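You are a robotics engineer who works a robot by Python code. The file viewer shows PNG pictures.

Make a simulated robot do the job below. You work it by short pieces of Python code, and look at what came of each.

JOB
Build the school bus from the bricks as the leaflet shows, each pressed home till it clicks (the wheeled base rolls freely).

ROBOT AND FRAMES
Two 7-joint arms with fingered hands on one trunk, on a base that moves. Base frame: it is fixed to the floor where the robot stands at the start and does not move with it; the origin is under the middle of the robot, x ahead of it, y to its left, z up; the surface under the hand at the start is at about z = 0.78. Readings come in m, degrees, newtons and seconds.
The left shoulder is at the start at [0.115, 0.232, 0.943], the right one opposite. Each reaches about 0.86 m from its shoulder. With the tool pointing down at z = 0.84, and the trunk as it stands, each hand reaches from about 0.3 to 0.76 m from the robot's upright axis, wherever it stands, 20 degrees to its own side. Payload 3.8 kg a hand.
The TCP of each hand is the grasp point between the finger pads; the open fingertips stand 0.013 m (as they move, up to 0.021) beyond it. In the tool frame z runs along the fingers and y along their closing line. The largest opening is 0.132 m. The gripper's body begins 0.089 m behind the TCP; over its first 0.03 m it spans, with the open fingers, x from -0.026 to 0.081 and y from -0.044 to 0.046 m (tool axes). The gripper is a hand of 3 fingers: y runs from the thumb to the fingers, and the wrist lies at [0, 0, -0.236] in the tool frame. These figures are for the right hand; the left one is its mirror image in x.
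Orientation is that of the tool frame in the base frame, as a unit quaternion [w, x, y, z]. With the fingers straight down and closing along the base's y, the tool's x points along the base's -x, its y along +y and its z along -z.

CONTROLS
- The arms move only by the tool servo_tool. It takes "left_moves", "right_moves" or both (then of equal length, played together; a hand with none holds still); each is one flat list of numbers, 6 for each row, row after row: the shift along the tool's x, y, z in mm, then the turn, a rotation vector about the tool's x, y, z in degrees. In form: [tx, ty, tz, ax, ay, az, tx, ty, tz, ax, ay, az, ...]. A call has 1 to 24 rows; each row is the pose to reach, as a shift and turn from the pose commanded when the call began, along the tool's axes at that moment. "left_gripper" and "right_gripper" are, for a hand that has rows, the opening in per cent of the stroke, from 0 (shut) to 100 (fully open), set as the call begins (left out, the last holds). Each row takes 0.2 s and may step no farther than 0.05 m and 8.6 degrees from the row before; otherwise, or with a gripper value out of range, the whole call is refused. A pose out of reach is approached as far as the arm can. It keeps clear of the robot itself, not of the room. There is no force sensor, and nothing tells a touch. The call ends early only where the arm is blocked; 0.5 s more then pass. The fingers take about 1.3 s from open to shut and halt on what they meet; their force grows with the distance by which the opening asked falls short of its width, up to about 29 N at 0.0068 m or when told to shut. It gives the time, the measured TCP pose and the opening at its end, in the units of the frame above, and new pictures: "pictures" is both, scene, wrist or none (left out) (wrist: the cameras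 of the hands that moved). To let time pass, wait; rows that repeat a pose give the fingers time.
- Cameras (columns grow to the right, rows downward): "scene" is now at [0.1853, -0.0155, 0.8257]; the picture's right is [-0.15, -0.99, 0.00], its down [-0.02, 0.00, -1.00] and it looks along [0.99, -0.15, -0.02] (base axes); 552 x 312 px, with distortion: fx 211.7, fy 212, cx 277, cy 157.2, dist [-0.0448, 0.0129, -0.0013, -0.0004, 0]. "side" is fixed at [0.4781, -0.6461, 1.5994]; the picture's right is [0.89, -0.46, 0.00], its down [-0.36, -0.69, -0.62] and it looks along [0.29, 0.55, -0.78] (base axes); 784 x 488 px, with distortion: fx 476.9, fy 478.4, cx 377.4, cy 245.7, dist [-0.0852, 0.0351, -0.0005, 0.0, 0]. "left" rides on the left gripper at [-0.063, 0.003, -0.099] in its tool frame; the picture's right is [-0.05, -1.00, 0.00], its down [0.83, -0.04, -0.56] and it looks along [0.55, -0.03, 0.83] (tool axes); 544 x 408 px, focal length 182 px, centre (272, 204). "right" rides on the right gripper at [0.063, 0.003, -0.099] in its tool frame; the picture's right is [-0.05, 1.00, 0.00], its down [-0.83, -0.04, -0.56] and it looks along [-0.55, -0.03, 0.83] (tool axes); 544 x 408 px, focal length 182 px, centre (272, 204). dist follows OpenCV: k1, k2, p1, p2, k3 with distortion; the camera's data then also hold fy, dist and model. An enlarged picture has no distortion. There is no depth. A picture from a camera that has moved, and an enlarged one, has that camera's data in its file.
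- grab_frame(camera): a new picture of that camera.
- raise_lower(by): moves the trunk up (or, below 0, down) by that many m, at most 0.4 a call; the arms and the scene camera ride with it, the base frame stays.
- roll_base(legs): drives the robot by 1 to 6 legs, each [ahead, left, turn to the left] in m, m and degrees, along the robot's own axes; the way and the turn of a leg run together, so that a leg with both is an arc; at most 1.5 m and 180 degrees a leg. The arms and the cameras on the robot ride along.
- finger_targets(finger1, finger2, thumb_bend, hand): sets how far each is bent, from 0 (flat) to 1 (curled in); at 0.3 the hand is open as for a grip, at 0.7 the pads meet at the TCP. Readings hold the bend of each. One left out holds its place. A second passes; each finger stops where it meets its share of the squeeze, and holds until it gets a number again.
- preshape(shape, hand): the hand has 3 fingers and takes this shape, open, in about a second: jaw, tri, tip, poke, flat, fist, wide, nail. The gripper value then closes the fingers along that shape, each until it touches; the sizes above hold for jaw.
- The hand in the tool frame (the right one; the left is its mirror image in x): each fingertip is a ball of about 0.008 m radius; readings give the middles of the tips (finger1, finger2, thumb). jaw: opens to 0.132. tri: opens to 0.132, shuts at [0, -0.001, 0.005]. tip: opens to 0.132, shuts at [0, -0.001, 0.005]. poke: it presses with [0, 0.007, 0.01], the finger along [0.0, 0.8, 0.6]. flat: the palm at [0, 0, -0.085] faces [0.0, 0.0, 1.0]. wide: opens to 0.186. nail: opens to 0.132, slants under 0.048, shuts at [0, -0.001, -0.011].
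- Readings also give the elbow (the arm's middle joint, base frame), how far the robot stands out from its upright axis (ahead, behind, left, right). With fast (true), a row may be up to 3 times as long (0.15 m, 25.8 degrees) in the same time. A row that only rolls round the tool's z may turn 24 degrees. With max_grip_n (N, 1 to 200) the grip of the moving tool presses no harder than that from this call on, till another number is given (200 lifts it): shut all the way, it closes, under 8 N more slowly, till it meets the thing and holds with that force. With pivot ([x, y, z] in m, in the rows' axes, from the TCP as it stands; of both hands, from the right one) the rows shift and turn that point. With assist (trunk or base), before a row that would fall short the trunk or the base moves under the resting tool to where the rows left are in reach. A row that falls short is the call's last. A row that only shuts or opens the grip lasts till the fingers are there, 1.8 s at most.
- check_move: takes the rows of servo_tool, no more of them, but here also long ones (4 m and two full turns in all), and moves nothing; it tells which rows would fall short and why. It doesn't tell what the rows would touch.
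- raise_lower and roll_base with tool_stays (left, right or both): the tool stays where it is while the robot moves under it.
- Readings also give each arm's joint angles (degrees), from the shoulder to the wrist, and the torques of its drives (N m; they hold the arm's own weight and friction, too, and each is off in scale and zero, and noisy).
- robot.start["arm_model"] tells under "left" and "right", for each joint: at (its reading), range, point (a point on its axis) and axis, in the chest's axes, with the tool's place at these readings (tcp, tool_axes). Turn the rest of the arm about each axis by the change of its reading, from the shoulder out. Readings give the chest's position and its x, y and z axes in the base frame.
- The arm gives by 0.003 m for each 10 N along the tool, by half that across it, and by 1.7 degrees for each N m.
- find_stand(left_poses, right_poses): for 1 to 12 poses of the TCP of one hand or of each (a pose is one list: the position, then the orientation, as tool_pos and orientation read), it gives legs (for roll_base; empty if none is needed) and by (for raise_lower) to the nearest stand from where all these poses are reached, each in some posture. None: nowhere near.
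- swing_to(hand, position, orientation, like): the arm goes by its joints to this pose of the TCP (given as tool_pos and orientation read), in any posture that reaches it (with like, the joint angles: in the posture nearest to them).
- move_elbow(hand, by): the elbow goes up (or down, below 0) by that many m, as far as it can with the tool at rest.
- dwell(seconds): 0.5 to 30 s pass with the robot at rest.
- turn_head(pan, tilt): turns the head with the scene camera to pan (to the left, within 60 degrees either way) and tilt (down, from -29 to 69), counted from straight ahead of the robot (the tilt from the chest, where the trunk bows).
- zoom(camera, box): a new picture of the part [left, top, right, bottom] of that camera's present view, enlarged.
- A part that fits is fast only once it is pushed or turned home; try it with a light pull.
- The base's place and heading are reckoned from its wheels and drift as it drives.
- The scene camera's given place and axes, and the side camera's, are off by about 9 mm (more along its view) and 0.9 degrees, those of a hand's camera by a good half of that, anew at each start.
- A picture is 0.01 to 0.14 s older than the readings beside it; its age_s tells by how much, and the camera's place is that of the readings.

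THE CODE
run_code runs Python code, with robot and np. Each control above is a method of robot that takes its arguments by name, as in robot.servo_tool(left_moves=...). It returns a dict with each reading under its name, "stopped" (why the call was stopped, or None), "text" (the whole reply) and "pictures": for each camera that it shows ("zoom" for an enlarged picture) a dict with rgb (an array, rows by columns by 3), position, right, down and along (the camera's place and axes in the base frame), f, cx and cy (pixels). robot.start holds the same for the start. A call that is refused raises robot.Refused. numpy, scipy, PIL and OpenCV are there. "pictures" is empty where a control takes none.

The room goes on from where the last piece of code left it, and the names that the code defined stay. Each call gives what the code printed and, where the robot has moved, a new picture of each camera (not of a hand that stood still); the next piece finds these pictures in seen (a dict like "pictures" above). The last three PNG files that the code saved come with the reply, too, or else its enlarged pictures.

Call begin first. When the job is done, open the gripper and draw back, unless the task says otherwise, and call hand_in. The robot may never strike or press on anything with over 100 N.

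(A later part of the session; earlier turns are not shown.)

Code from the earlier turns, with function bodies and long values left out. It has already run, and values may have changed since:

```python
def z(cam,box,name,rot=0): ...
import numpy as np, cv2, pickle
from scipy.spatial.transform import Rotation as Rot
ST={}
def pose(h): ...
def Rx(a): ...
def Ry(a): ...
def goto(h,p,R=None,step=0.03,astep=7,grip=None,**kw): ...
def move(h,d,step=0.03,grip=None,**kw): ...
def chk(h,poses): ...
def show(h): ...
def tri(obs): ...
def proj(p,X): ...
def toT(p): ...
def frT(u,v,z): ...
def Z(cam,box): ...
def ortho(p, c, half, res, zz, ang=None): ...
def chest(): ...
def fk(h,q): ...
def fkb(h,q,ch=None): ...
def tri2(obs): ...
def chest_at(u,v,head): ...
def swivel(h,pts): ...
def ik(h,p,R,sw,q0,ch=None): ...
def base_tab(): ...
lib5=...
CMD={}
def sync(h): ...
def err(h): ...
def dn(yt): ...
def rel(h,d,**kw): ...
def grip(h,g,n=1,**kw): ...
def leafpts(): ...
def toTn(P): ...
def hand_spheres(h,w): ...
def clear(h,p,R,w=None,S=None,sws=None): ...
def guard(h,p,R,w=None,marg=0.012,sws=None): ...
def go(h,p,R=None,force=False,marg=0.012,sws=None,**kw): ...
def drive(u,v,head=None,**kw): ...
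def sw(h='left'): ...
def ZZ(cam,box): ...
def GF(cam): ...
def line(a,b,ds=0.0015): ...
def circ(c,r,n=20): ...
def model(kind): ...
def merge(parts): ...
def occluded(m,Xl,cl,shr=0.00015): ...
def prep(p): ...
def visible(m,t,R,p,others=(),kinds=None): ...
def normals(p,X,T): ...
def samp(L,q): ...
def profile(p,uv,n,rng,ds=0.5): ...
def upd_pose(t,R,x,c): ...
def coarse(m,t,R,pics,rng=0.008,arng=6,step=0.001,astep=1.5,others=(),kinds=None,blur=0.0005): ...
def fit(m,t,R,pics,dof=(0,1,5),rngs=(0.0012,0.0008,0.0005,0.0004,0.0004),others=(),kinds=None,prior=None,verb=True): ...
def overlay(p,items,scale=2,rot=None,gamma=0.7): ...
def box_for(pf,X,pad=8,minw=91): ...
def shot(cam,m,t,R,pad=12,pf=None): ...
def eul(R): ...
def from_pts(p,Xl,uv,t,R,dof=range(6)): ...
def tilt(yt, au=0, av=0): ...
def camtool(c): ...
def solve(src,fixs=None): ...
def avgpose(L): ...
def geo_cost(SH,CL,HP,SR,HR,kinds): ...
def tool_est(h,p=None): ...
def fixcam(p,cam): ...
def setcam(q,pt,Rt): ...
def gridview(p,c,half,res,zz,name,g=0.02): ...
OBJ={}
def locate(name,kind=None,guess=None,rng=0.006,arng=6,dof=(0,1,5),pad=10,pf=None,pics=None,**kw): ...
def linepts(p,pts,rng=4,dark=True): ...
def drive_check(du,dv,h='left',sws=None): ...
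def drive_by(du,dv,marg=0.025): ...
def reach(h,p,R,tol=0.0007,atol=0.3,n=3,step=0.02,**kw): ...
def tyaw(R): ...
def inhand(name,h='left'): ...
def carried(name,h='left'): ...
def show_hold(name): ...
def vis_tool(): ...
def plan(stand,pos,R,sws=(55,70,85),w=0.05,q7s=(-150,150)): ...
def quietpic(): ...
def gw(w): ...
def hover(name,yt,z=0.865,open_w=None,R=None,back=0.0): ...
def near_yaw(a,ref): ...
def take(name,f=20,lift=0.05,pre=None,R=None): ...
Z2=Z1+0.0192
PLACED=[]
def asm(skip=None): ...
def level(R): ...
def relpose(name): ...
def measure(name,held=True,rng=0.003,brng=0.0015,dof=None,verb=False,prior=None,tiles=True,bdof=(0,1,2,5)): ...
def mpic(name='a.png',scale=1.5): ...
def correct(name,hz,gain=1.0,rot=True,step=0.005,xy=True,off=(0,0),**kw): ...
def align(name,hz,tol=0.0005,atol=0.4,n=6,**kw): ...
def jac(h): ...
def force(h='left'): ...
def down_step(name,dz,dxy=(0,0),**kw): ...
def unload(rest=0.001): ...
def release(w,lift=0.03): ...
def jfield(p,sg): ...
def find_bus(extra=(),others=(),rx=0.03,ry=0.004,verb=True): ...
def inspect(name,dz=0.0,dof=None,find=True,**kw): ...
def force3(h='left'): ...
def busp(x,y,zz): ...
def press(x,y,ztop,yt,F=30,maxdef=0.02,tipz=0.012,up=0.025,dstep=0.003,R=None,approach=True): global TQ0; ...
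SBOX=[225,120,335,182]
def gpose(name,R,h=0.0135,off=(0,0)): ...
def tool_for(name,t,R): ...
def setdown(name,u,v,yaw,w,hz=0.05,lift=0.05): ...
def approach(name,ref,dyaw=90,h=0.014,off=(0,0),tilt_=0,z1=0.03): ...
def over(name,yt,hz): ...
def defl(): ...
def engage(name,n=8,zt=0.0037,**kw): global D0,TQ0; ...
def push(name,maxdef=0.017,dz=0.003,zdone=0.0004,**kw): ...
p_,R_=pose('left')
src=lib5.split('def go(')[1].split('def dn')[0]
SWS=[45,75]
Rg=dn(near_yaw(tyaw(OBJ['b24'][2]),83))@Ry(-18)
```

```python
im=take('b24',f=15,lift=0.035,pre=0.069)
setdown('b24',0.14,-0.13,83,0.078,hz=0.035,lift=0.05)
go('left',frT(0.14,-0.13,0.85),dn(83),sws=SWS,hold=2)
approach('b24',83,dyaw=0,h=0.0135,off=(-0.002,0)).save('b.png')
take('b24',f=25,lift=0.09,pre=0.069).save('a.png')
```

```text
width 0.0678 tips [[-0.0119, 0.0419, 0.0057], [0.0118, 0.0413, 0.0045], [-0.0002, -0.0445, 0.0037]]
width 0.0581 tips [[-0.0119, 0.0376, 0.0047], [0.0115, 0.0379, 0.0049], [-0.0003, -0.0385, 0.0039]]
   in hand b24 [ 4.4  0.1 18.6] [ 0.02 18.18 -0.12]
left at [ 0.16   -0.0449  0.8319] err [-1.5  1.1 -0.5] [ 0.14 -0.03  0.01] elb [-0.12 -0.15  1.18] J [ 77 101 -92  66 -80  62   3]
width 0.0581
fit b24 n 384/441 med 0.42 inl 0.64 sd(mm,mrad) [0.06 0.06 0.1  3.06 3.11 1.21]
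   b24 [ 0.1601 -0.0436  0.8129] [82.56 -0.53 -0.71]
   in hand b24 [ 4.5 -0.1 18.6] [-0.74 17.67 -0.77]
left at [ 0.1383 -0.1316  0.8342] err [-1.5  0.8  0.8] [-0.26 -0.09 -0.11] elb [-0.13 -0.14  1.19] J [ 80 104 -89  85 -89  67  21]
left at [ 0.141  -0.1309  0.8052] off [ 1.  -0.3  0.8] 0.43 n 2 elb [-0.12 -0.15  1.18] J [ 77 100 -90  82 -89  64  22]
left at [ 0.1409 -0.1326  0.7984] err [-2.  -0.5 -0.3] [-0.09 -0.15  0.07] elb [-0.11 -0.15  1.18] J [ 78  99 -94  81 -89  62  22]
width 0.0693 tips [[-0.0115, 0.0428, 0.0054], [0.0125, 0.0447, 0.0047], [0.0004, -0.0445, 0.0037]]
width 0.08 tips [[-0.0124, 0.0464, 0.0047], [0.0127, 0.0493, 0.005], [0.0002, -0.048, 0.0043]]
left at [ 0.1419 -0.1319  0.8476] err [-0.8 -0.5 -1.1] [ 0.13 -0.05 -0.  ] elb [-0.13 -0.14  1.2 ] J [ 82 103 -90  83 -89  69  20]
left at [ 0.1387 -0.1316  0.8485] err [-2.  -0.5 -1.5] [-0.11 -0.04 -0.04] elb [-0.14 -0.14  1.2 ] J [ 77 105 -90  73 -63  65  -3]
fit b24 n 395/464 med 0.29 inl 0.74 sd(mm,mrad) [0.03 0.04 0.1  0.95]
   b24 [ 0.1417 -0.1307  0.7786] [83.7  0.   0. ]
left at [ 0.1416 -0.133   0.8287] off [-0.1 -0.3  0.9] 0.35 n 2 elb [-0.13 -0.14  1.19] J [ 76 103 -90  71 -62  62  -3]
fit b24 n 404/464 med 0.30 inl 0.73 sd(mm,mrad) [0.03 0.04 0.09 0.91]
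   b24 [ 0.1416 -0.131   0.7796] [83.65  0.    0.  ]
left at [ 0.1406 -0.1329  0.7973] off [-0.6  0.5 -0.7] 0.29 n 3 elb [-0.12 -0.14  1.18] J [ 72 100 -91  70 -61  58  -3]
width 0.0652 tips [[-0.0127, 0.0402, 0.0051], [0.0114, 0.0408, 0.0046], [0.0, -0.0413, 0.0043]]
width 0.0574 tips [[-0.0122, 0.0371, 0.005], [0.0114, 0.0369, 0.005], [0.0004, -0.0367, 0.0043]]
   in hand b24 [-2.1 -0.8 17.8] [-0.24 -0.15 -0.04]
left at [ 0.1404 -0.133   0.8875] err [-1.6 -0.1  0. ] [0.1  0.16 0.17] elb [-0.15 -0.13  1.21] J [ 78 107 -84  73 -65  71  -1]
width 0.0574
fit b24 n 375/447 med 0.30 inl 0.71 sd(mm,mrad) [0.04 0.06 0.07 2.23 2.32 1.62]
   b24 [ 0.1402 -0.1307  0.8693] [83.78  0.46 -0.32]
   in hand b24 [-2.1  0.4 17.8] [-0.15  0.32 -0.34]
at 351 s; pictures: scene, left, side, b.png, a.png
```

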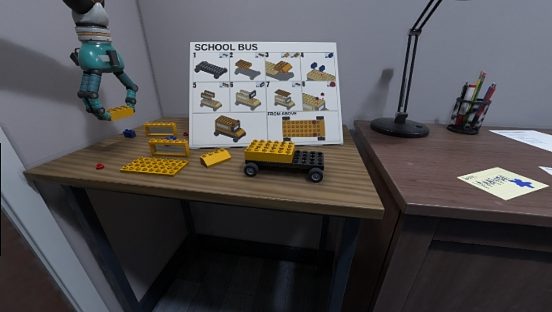

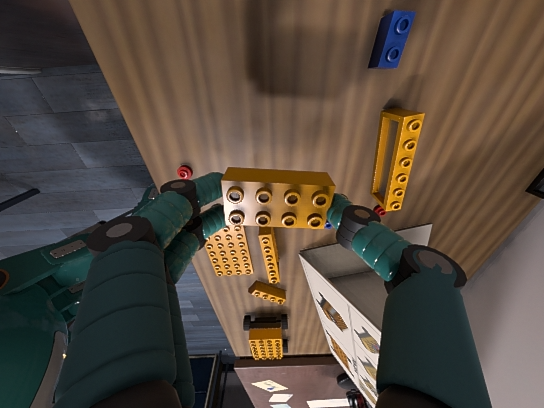

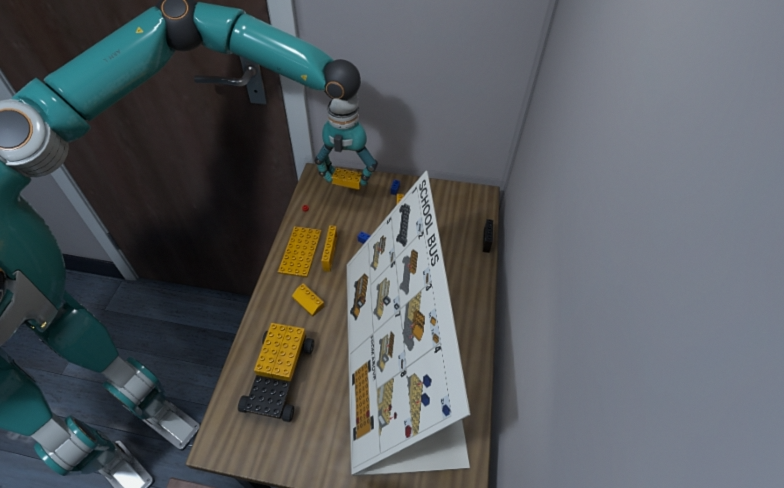

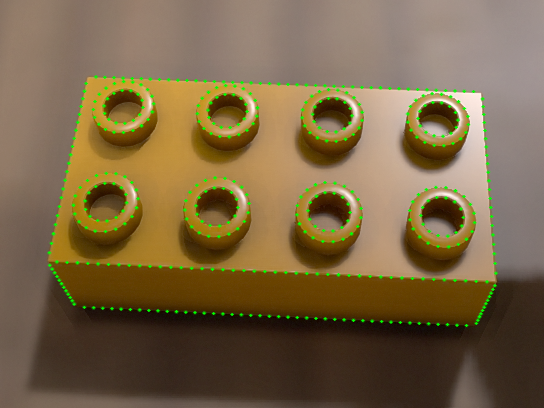

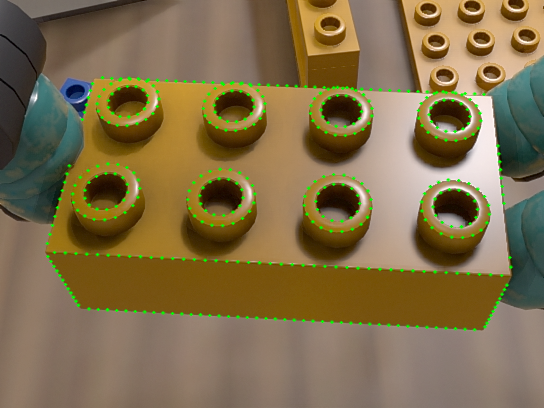

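```python
SWS=[55,80]
go('left',frT(0.09,-0.30,0.89),dn(88),sws=SWS)
over('b24',90,0.045)
measure('b24');mpic('b.png')
correct('b24',0.028,off=(0.003,0));measure('b24')
correct('b24',0.015,off=(0.003,0));measure('b24')
correct('b24',0.0075,off=(0.0015,0));d,_=measure('b24')
if engage('b24'): push('b24')
mpic()
```

```text
left at [ 0.0909 -0.302   0.8881] err [-0.5 -2.2 -1.9] [-0.05 -0.15  0.09] elb [-0.14 -0.14  1.21] J [ 81 107 -76 105 -78  71  39]
left at [ 0.102  -0.5954  0.8707] err [-1.8 -0.1 -3.6] [-0.22 -0.08 -0.12] elb [-0.01 -0.32  1.15] J [ 96  64 -76  92 -88  83  73]
  bus [ 0.1026 -0.5599  0.7987] -89.91 moved [-0.2 -0.2 -0. ] score 0.71 next 0.65 inl 0.62
  b24 rel mm [-0.03 -0.86 42.39] yaw,pitch,roll [-0.18 -0.36  0.03] inl 0.68 0.68 bus [ 0.1026 -0.5599  0.7986] -89.93 hand [-2.1  0.3 17.9]
  b24 rel mm [ 2.52  0.17 29.57] yaw,pitch,roll [-0.24  0.34 -0.15] inl 0.65 0.66 bus [ 0.103  -0.5594  0.7985] -89.88 hand [-2.3  0.4 17.8]
  b24 rel mm [ 4.54  1.39 16.13] yaw,pitch,roll [ 0.17 -0.12 -0.08] inl 0.72 0.69 bus [ 0.1031 -0.5597  0.7983] -89.87 hand [-2.2  0.4 17.8]
  b24 rel mm [1.23 0.28 6.34] yaw,pitch,roll [ 0.29 -0.14 -0.04] inl 0.66 0.67 bus [ 0.1025 -0.5597  0.7987] -90.0 hand [-2.2  0.4 17.7]
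cmd-est [-1.   1.1  1.7] F 0.5 w 0.0573   b24 rel mm [0.24 0.05 6.36] yaw,pitch,roll [ 0.27 -0.18 -0.01] inl 0.66 0.70 bus [ 0.1035 -0.5596  0.7981] -89.95 hand [-2.3  0.4 17.7]
cmd-est [-0.6  1.   1.2] F 0.1 w 0.0573   b24 rel mm [0.08 0.05 5.19] yaw,pitch,roll [ 0.36 -0.04  0.  ] inl 0.69 0.72 bus [ 0.1032 -0.5599  0.7984] -89.97 hand [-2.3  0.3 17.7]
cmd-est [-0.7  0.1  0.6] F 0.7 w 0.0573   b24 rel mm [ 0.   -0.11  3.83] yaw,pitch,roll [ 0.12 -0.11 -0.06] inl 0.69 0.71 bus [ 0.1028 -0.5592  0.7988] -89.89 hand [-2.3  0.4 17.7]
cmd-est [-0.1 -0.3  0. ] F 2.8 w 0.0573   b24 rel mm [ 0.11 -0.1   3.47] yaw,pitch,roll [-0.03  0.03  0.01] inl 0.66 0.74 bus [ 0.1022 -0.5591  0.7984] -89.87 hand [-2.4  0.2 17.5]
engaged
cmd-est [ 1.1  1.9 -2.8] F 8.9 w 0.0573   b24 rel mm [ 0.11 -0.09  3.23] yaw,pitch,roll [-0.02  0.13  0.09] inl 0.65 0.74 bus [ 0.1026 -0.5615  0.7989] -89.83 hand [-2.4  0.2 17.1]
cmd-est [ 0.9  1.3 -5.2] F 12.4 w 0.0573   b24 rel mm [ 0.13 -0.12  3.08] yaw,pitch,roll [-0.08  0.25  0.06] inl 0.66 0.76 bus [ 0.1026 -0.5609  0.7987] -89.87 hand [-2.5  0.  16.8]
cmd-est [ 0.9  1.3 -7.8] F 14.3 w 0.0573   b24 rel mm [ 0.11 -0.1   2.95] yaw,pitch,roll [-0.03  0.44  0.06] inl 0.67 0.72 bus [ 0.1025 -0.5609  0.7987] -89.88 hand [-2.5  0.1 16.6]
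cmd-est [ 1.7  2.6 -7.7] F 16.3 w 0.0569   b24 rel mm [ 0.03 -0.1   0.39] yaw,pitch,roll [-0.02  0.91  0.05] inl 0.65 0.80 bus [ 0.1026 -0.5624  0.7983] -89.87 hand [-2.7  0.2 16.4]
down
at 367 s; pictures: scene, left, side, b.png, a.png
```

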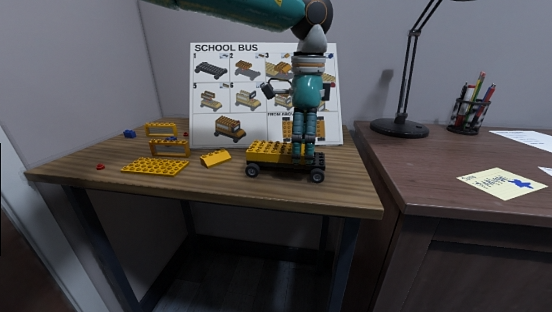

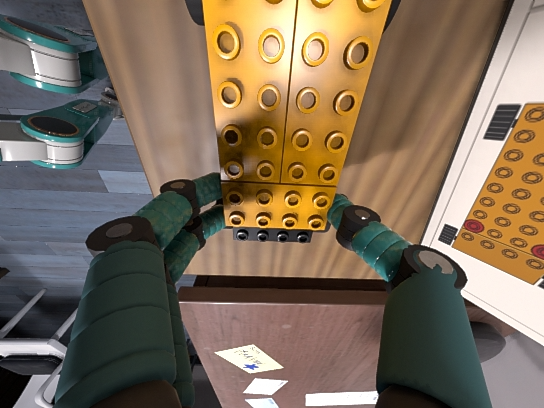

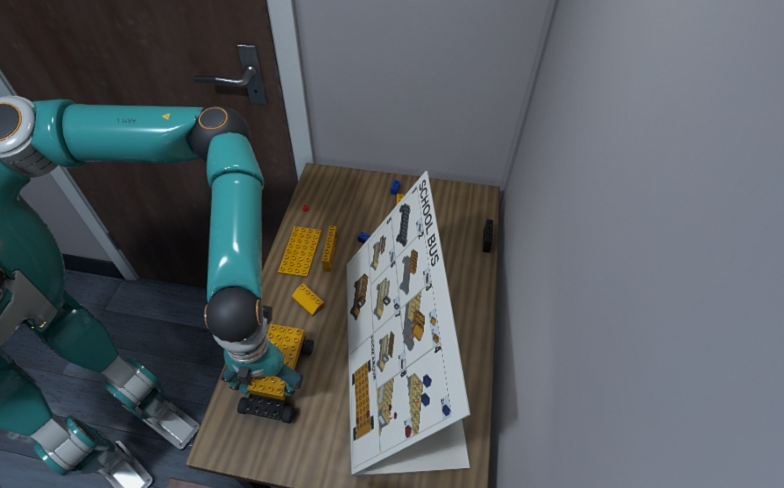

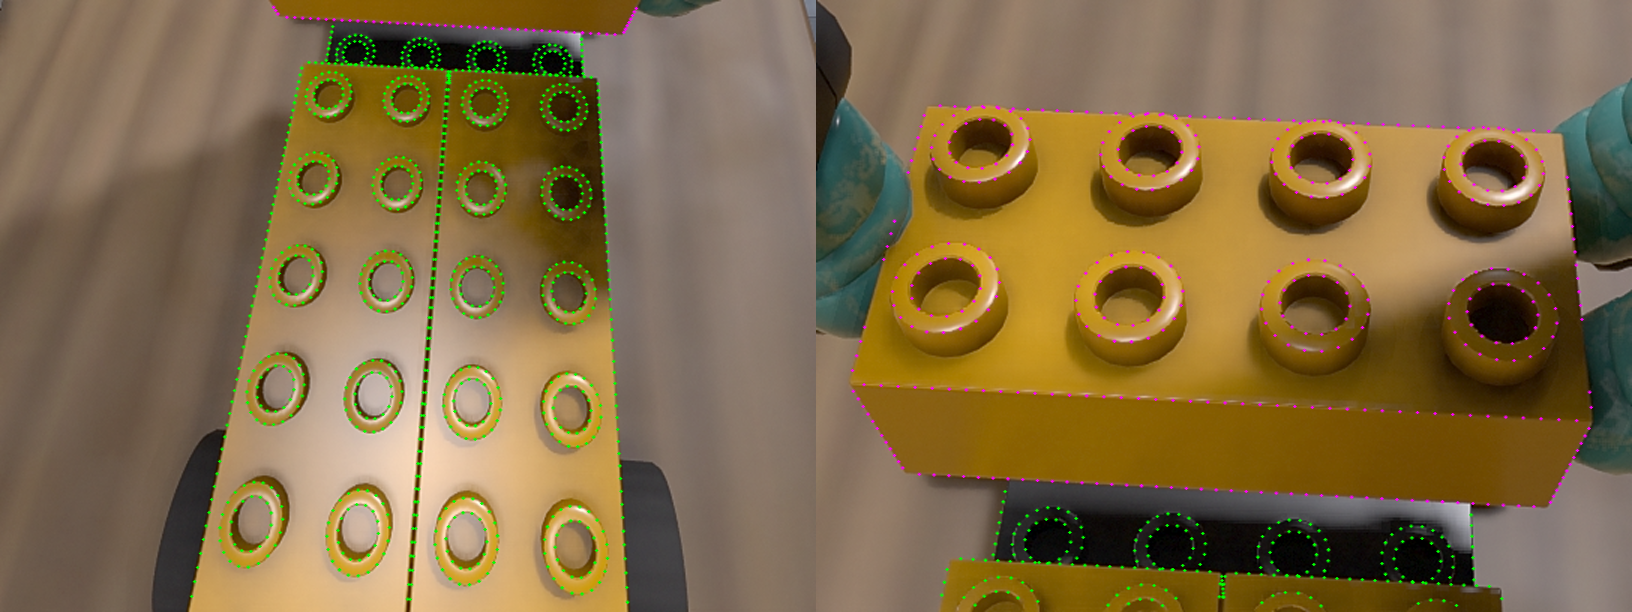

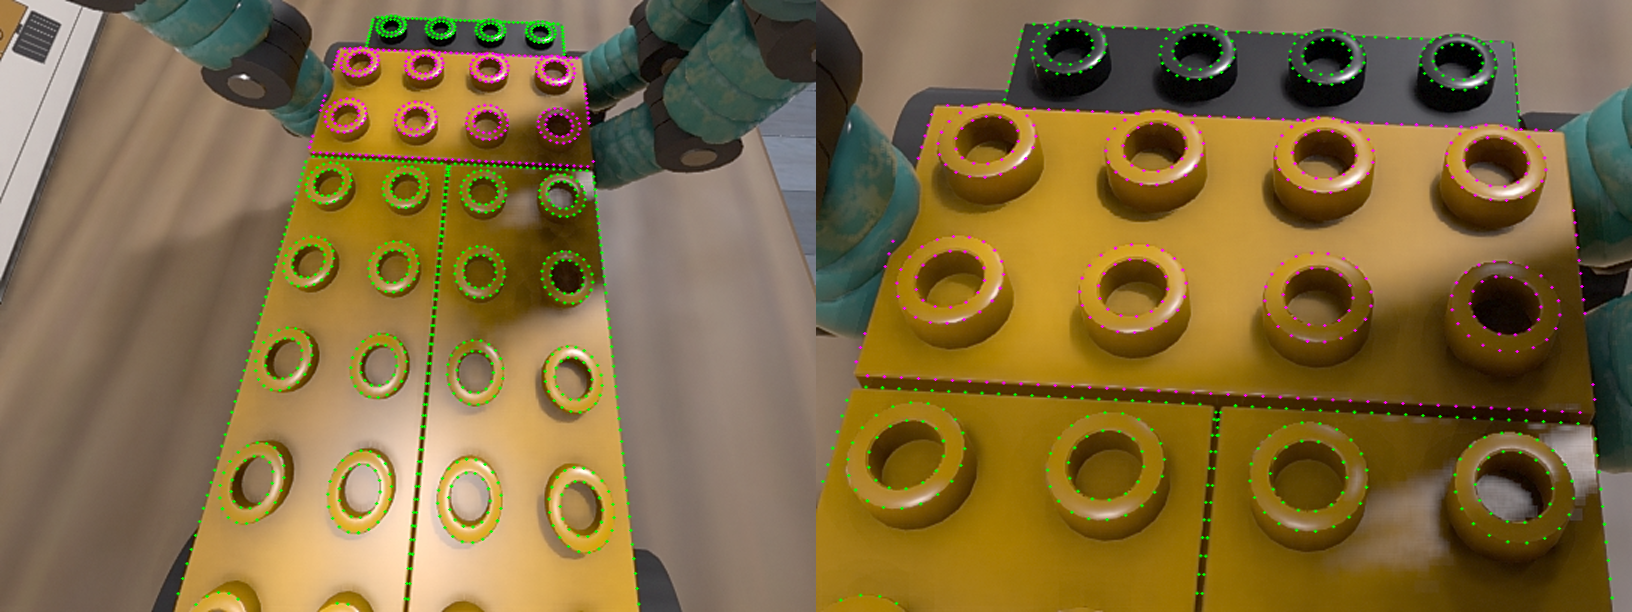

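```python
down_step('b24',0.003);down_step('b24',0.003)
unload(0.0);measure('b24')
rel('left',[0,0,0.004],step=0.001,hold=2,sws=SWS)
measure('b24',bdof=range(6));print('bus tilt',eul(OBJ['base'][2]));mpic()
z('scene',[235,120,345,182],'b.png')
rel('left',[0,0,-0.004],step=0.001,hold=2,sws=SWS)
measure('b24')
```

```text
cmd-est [ 1.4  2.6 -9.8] F 19.1 w 0.0569   b24 rel mm [ 0.08 -0.1   0.07] yaw,pitch,roll [-0.01 -0.02 -0.05] inl 0.62 0.76 bus [ 0.1027 -0.5623  0.798 ] -89.78 hand [-2.5  0.2 16.2]
cmd-est [  2.5   3.3 -12.9] F 23.3 w 0.0571   b24 rel mm [ 0.05 -0.09  0.  ] yaw,pitch,roll [-0.    0.1  -0.08] inl 0.68 0.79 bus [ 0.1022 -0.5636  0.7985] -89.87 hand [-2.5  0.4 15.8]
  b24 rel mm [ 0.1  -0.09 -0.02] yaw,pitch,roll [-0.03  0.05 -0.09] inl 0.66 0.78 bus [ 0.1027 -0.5643  0.7981] -89.86 hand [-2.3  0.3 17.1]
left at [ 0.1014 -0.5988  0.8293] err [-1.4  0.1 -1.8] [-0.11 -0.03 -0.02] elb [-0.   -0.33  1.13] J [ 93  61 -78  90 -90  78  74]
  b24 rel mm [ 0.03 -0.02 -0.  ] yaw,pitch,roll [-0.03  0.17  0.19] inl 0.70 0.79 bus [ 0.1023 -0.5639  0.7989] -89.73 hand [-2.2  0.4 17.4]
bus tilt [-89.73  -0.84  -0.24]
left at [ 0.1026 -0.5986  0.8285] err [-0.3 -0.5  1.4] [-0.11 -0.03 -0.02] elb [-0.01 -0.33  1.13] J [ 93  61 -78  89 -91  78  74]
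  b24 rel mm [ 0.05 -0.08  0.02] yaw,pitch,roll [-0.04  0.08 -0.03] inl 0.66 0.77 bus [ 0.1025 -0.5645  0.7988] -89.75 hand [-2.4  0.4 16.9]
at 373 s; pictures: scene, side, a.png, b.png
```

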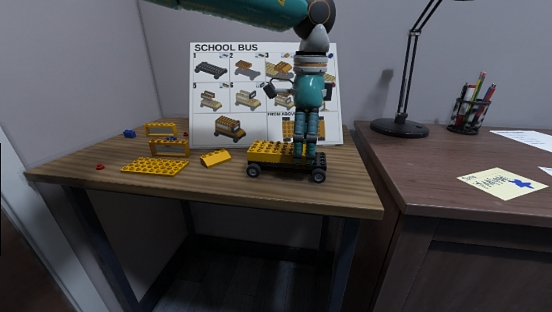

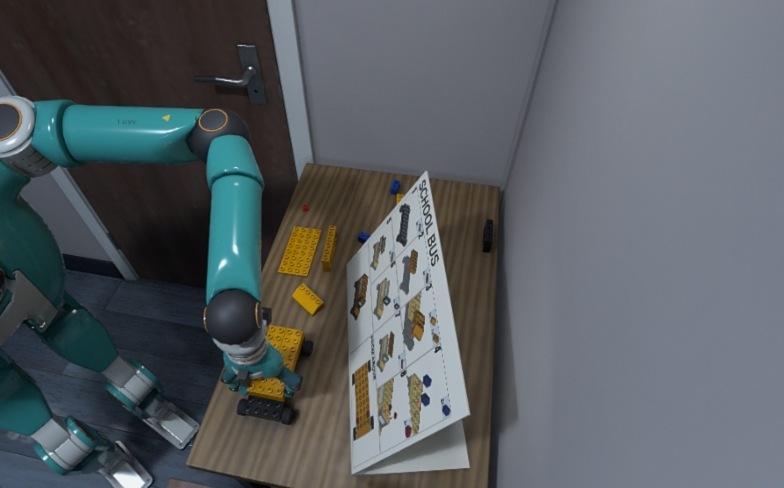

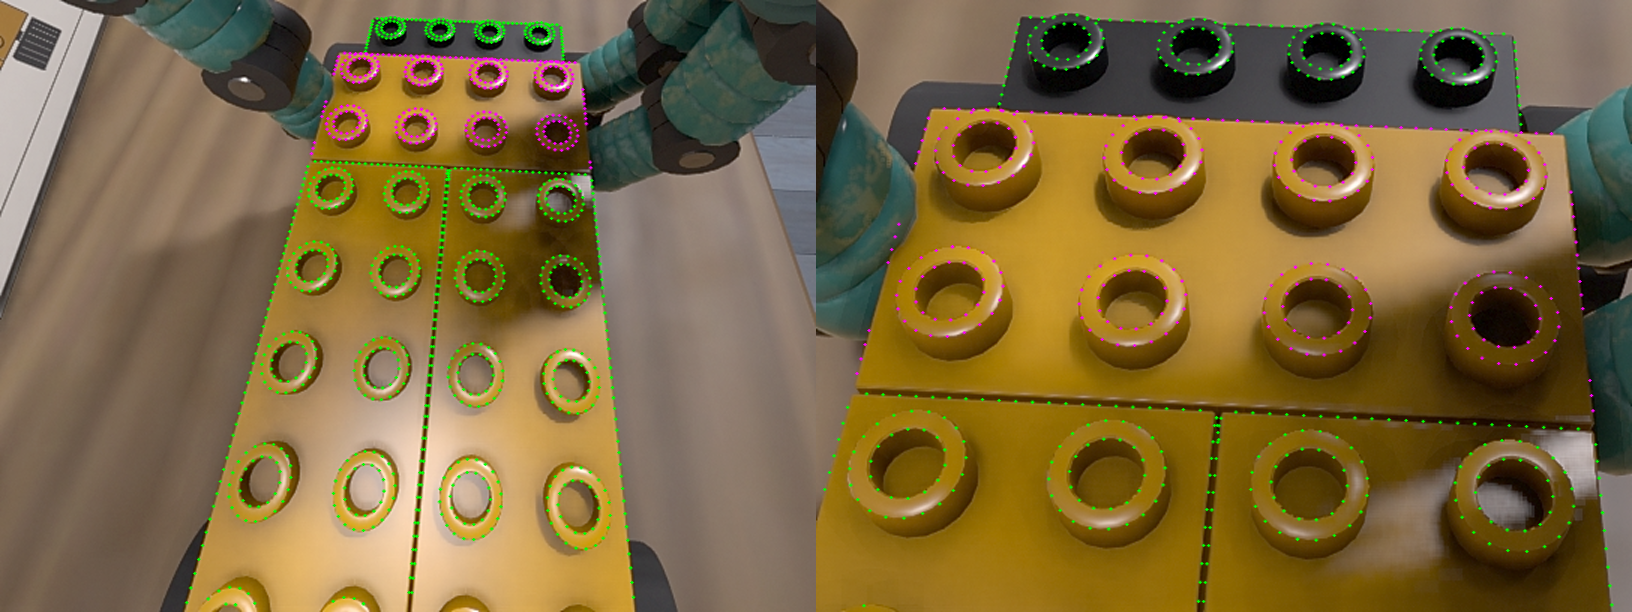

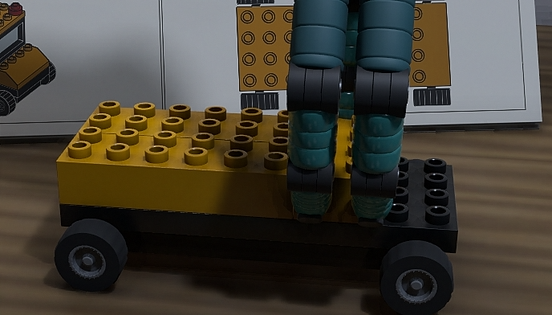

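```python
_,tb,Rb=OBJ['base']
rel('left',-Rb[:,0]*0.025,step=0.003,hold=2,sws=SWS)
OBJ['base']=('base',tb-Rb[:,0]*0.025,Rb)
release(0.08,lift=0.045)
inspect('b24');PLACED.append('b24')
go('left',frT(0.11,-0.385,0.86),dn(56),sws=SWS,hold=2)
im=locate('slope','slope',(0.11,-0.385,-124),rng=0.012,arng=9,dof=(0,1,2,5));im.resize((1088,816)).save('a.png')
z('scene',[190,138,245,170],'b.png')
```

```text
left at [ 0.103  -0.5749  0.8286] err [-0.7 -1.8  1.5] [-0.16  0.07 -0.02] elb [-0.01 -0.31  1.13] J [ 92  65 -78  92 -90  78  73]
width 0.0726 tips [[-0.0125, 0.0444, 0.0055], [0.0112, 0.0453, 0.0054], [-0.0005, -0.0456, 0.0034]]
width 0.0774 tips [[-0.0123, 0.0464, 0.0054], [0.0117, 0.0481, 0.0043], [0.0, -0.049, 0.0038]]
left at [ 0.1046 -0.5748  0.8714] err [ 1.  -1.  -1.2] [ 0.05 -0.09  0.14] elb [-0.01 -0.3   1.15] J [ 95  67 -76  94 -88  82  73]
  bus [ 0.1029 -0.5406  0.7986] -89.69 moved [ 1.1  0.5 -0.1] score 0.68 next 0.51 inl 0.62
  b24 rel mm [-0.05 -0.08  0.07] yaw,pitch,roll [0.01 0.28 0.06] inl 0.64 0.79 bus [ 0.1029 -0.5406  0.7986] -89.66 hand 
left at [ 0.1099 -0.3857  0.8599] err [-0.5 -0.5 -0.1] [ 0.07  0.25 -0.2 ] elb [-0.09 -0.18  1.18] J [ 84  93 -76 102 -83  73  18]
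fit slope n 317/375 med 0.37 inl 0.74 sd(mm,mrad) [0.05 0.04 0.14 1.17]
   slope [ 0.1126 -0.3958  0.779 ] [-123.86    0.      0.  ]
at 382 s; pictures: scene, left, side, a.png, b.png
```

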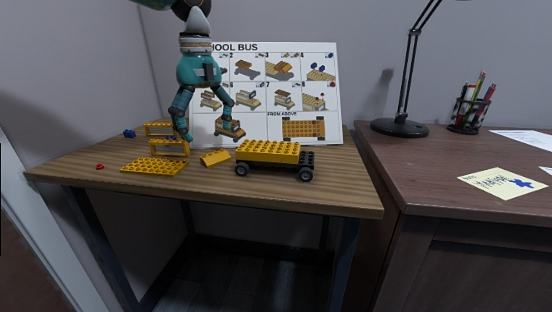

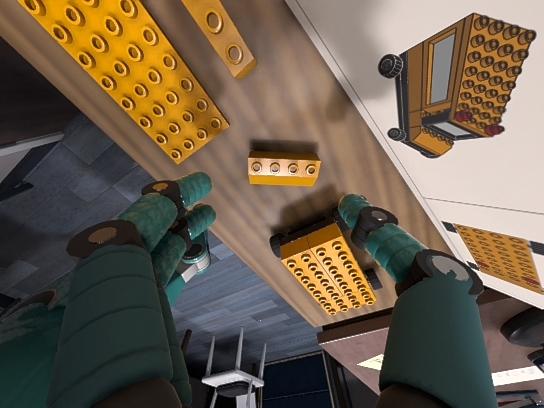

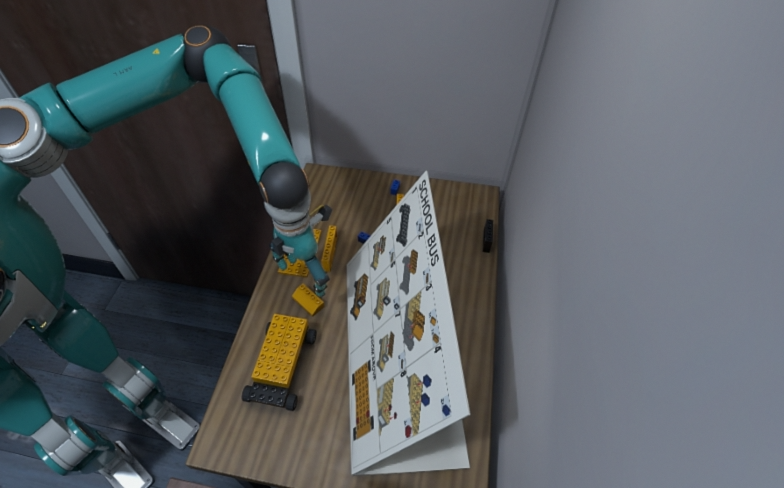

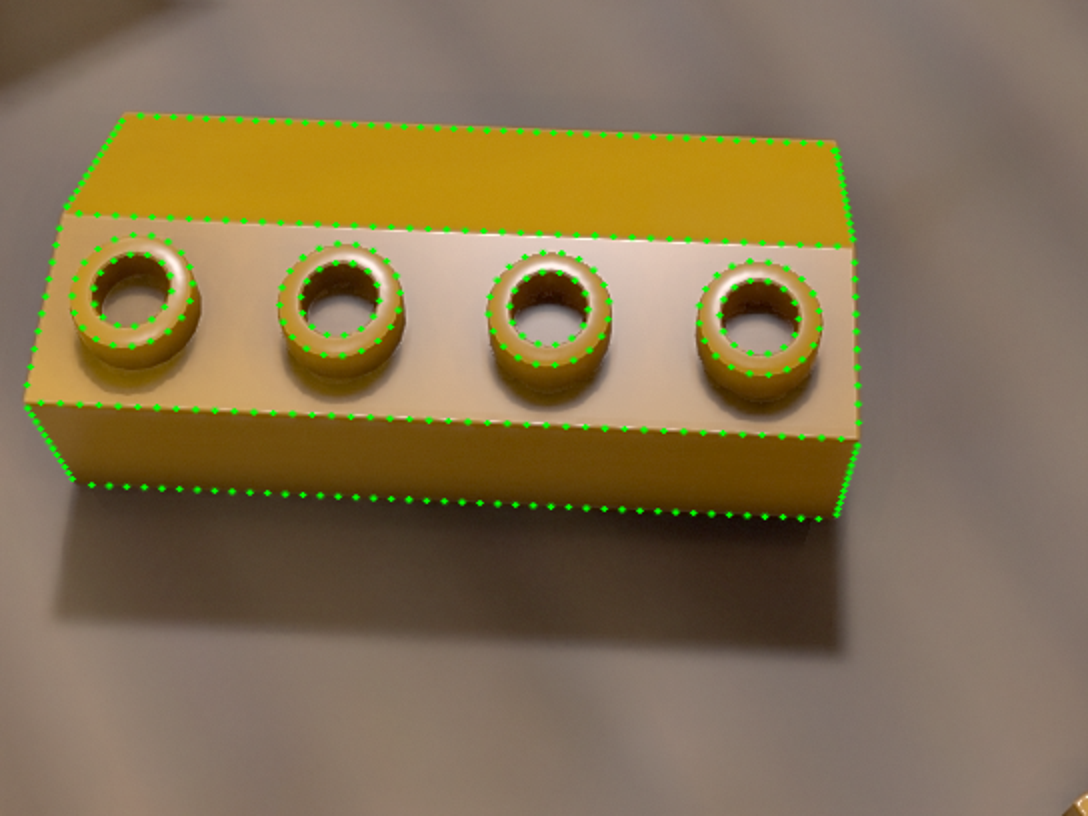

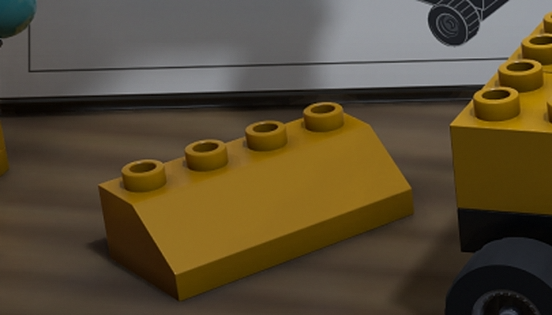

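```python
grip('left',gw(0.078))
approach('slope',56,dyaw=0,h=0.0122,off=(-0.0003,0),tilt_=-13).save('b.png')
pt,Rt=tool_est('left');_,t,R=OBJ['slope']
print([(R.T@(pt+Rt@np.array(f)-t)*1000).round(1) for f in ST['left_fingertips']])
z('scene',[180,118,260,170],'a.png')
```

```text
width 0.0778 tips [[-0.0123, 0.0464, 0.0054], [0.0117, 0.0481, 0.0043], [0.0003, -0.048, 0.0041]]
fit slope n 320/375 med 0.33 inl 0.76 sd(mm,mrad) [0.05 0.04 0.13 1.1 ]
   slope [ 0.1127 -0.3955  0.7791] [-123.91    0.      0.  ]
left at [ 0.1132 -0.3937  0.8267] off [0.2 0.7 0.4] 0.31 n 2 elb [-0.08 -0.18  1.16] J [ 77  90 -75  91 -69  68   4]
fit slope n 284/374 med 0.30 inl 0.64 sd(mm,mrad) [0.06 0.04 0.1  1.13]
   slope [ 0.1132 -0.3951  0.7793] [-123.73    0.      0.  ]
left at [ 0.115  -0.3933  0.7977] off [ 1.2 -0.1  1.3] 0.18 n 3 elb [-0.08 -0.18  1.14] J [ 75  88 -75  89 -70  65   3]
[array([-13.3, -46.9,  10. ]), array([ 10.3, -47.3,  16. ]), array([-1.5, 48.5, 14.5])]
at 387 s; pictures: scene, left, side, b.png, a.png
```

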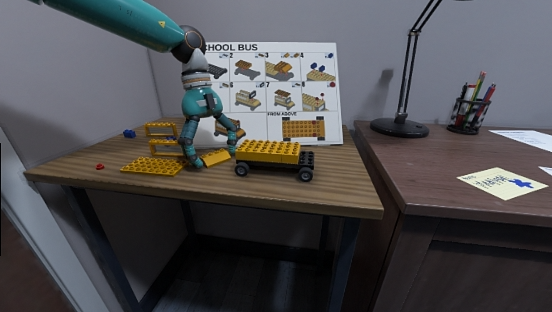

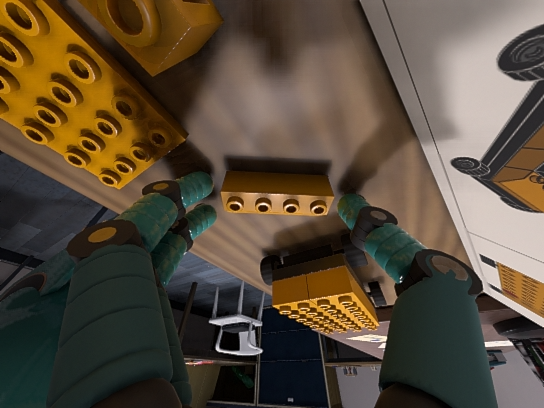

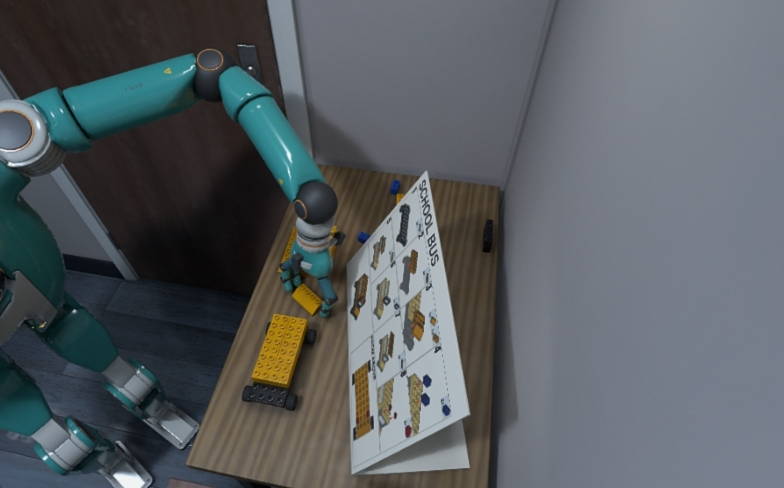

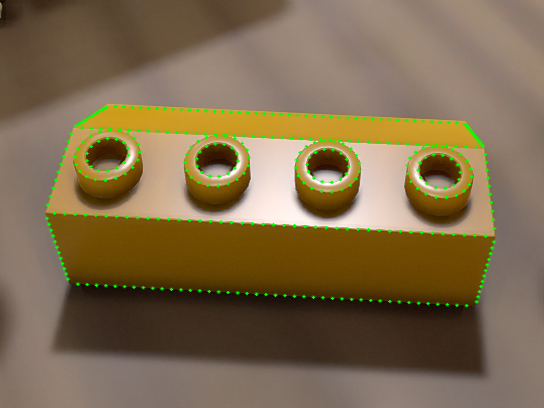

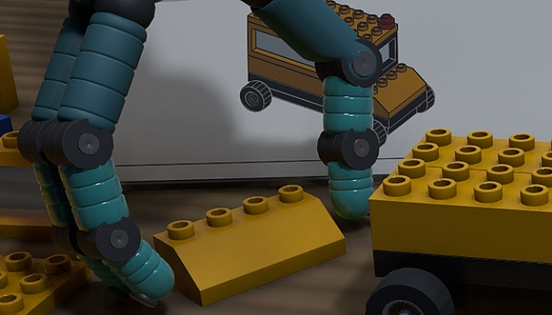

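```python
print('cmd-est',((CMD['left'][0]-tool_est('left')[0])*1000).round(1))
rel('left',[0,0,0.04],step=0.01,sws=SWS)
_,t,R=OBJ['slope'];Rg=dn(near_yaw(tyaw(R),56))@Ry(-13)
go('left',gpose('slope',Rg,0.0125)+[0,0,0.04],Rg,sws=SWS)
approach('slope',56,dyaw=0,h=0.014,off=(-0.0005,0),tilt_=13).save('b.png')
def tips_in(name):
    pt,Rt=tool_est('left');_,t,R=OBJ[name]
    print('tips',[(R.T@(pt+Rt@np.array(f)-t)*1000).round(1) for f in ST['left_fingertips']],'cmd-est',((CMD['left'][0]-pt)*1000).round(1))
locate('slope',rng=0.001,arng=0,dof=(0,1,2,5));tips_in('slope')
for i in range(2):
    rel('left',[0,0,-0.001],hold=2,quiet=True,sws=SWS);locate('slope',rng=0.001,arng=0,dof=(0,1,2,5));tips_in('slope')
z('scene',[180,118,260,170],'a.png')
```

```text
cmd-est [-1.1  1.7 -2.4]
left at [ 0.1136 -0.3916  0.8338] err [ 1.   0.4 -1.5] [-0.22 -0.02 -0.01] elb [-0.08 -0.18  1.16] J [ 81  92 -78  92 -68  68   4]
left at [ 0.1123 -0.3953  0.8358] err [ 0.2  0.8 -0.9] [-0.36  0.   -0.03] elb [-0.07 -0.2   1.16] J [ 87  88 -81 107 -99  77  34]
fit slope n 312/374 med 0.23 inl 0.70 sd(mm,mrad) [0.03 0.03 0.11 0.94]
   slope [ 0.1118 -0.3948  0.779 ] [-123.86    0.      0.  ]
left at [ 0.1112 -0.3958  0.8287] off [-0.5 -0.2  0.6] 0.22 n 1 elb [-0.06 -0.2   1.16] J [  87   87  -81  107 -100   77   34]
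fit slope n 325/374 med 0.29 inl 0.72 sd(mm,mrad) [0.03 0.03 0.11 0.9 ]
   slope [ 0.1123 -0.395   0.7786] [-123.9    0.     0. ]
left at [ 0.1124 -0.3954  0.7982] off [ 0.5 -0.2  0.6] 0.24 n 3 elb [-0.06 -0.21  1.15] J [  84   85  -82  106 -103   73   35]
fit slope n 310/374 med 0.37 inl 0.64 sd(mm,mrad) [0.03 0.03 0.09 1.01]
   slope [ 0.1129 -0.395   0.7796] [-123.87    0.      0.  ]
tips [array([-12.4, -48.3,  15.3]), array([ 11.2, -47.9,  11. ]), array([-0.2, 47.9, 14.6])] cmd-est [0.4 0.4 0.4]
fit slope n 310/374 med 0.36 inl 0.64 sd(mm,mrad) [0.03 0.03 0.09 1.01]
   slope [ 0.1121 -0.3947  0.7795] [-123.85    0.      0.  ]
tips [array([-12.4, -48.6,  15.2]), array([ 11.2, -48.2,  10.8]), array([-0.1, 47.6, 14.4])] cmd-est [ 1.  -0.6 -0.3]
fit slope n 320/374 med 0.34 inl 0.68 sd(mm,mrad) [0.03 0.03 0.08 0.98]
   slope [ 0.1123 -0.3948  0.7791] [-123.87    0.      0.  ]
tips [array([-12.3, -48.6,  14.9]), array([ 11.2, -48.3,  10.5]), array([-0.1, 47.5, 14. ])] cmd-est [ 0.9 -0.4 -0.6]
at 396 s; pictures: scene, left, side, b.png, a.png
```

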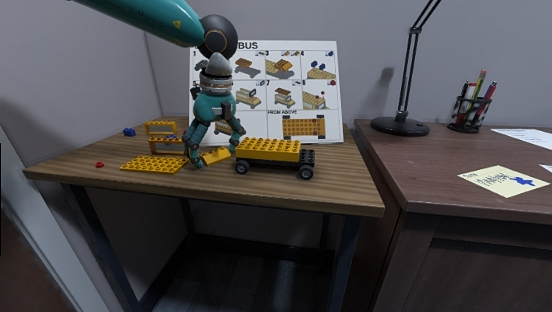

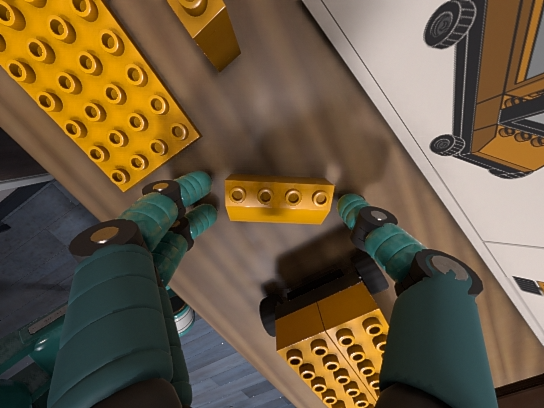

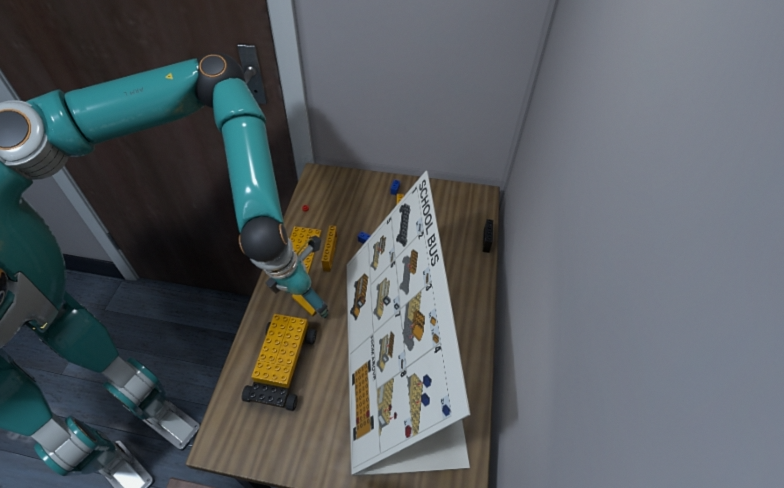

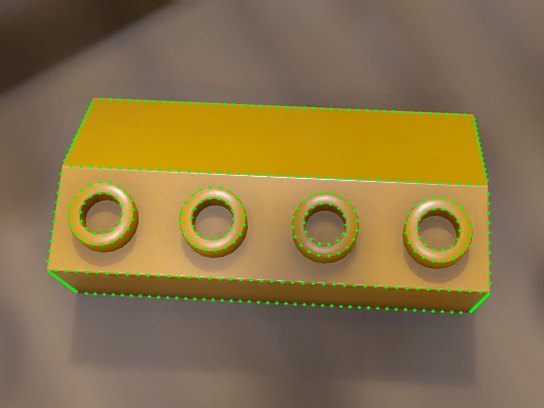

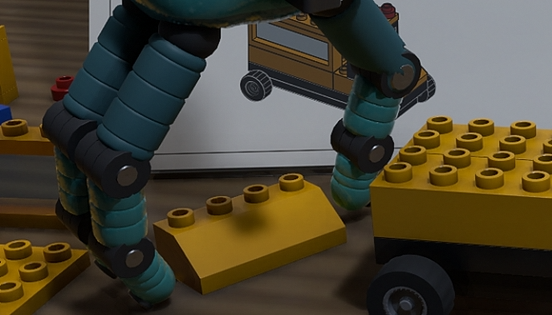

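```python
_,t,R=OBJ['slope']
rel('left',-R[:,0]*0.0006+[0,0,-0.0007],hold=2,quiet=True,sws=SWS);locate('slope',rng=0.001,arng=0,dof=(0,1,2,5));tips_in('slope')
take('slope',f=15,lift=0.075,pre=0.069).resize((1088,816)).save('a.png');tips_in('slope')
```

```text
fit slope n 317/374 med 0.36 inl 0.67 sd(mm,mrad) [0.03 0.03 0.09 0.99]
   slope [ 0.1124 -0.395   0.7791] [-123.92    0.      0.  ]
tips [array([-12.4, -48.8,  14.9]), array([ 11.2, -48.4,  10.5]), array([-0.2, 47.4, 14. ])] cmd-est [ 1.5 -0.1 -1.3]
width 0.0682 tips [[-0.012, 0.0415, 0.0054], [0.0113, 0.0411, 0.005], [-0.0004, -0.0438, 0.0037]]
width 0.0585 tips [[-0.012, 0.0379, 0.0052], [0.0123, 0.039, 0.0047], [0.0002, -0.037, 0.0042]]
   in hand slope [ 3.  -1.6 17.9] [179.83 -13.02   0.25]
left at [ 0.1116 -0.3944  0.8694] err [-1.1  0.8 -1.6] [-0.11  0.21  0.11] elb [-0.07 -0.19  1.18] J [ 90  90 -80 109 -97  80  33]
width 0.058
fit slope n 295/347 med 0.42 inl 0.68 sd(mm,mrad) [0.05 0.07 0.12 3.3  2.42 1.61]
   slope [ 0.1117 -0.3933  0.8518] [-125.4     0.67    1.18]
   in hand slope [ 3.2  0.3 17.7] [178.21 -12.38   1.26]
tips [array([-11.1, -36.4,  16. ]), array([ 11.9, -38.2,  11.3]), array([-1.8, 38.5, 13.6])] cmd-est [ 1.1 -1.   1.2]
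at 402 s; pictures: scene, left, side, a.png
```

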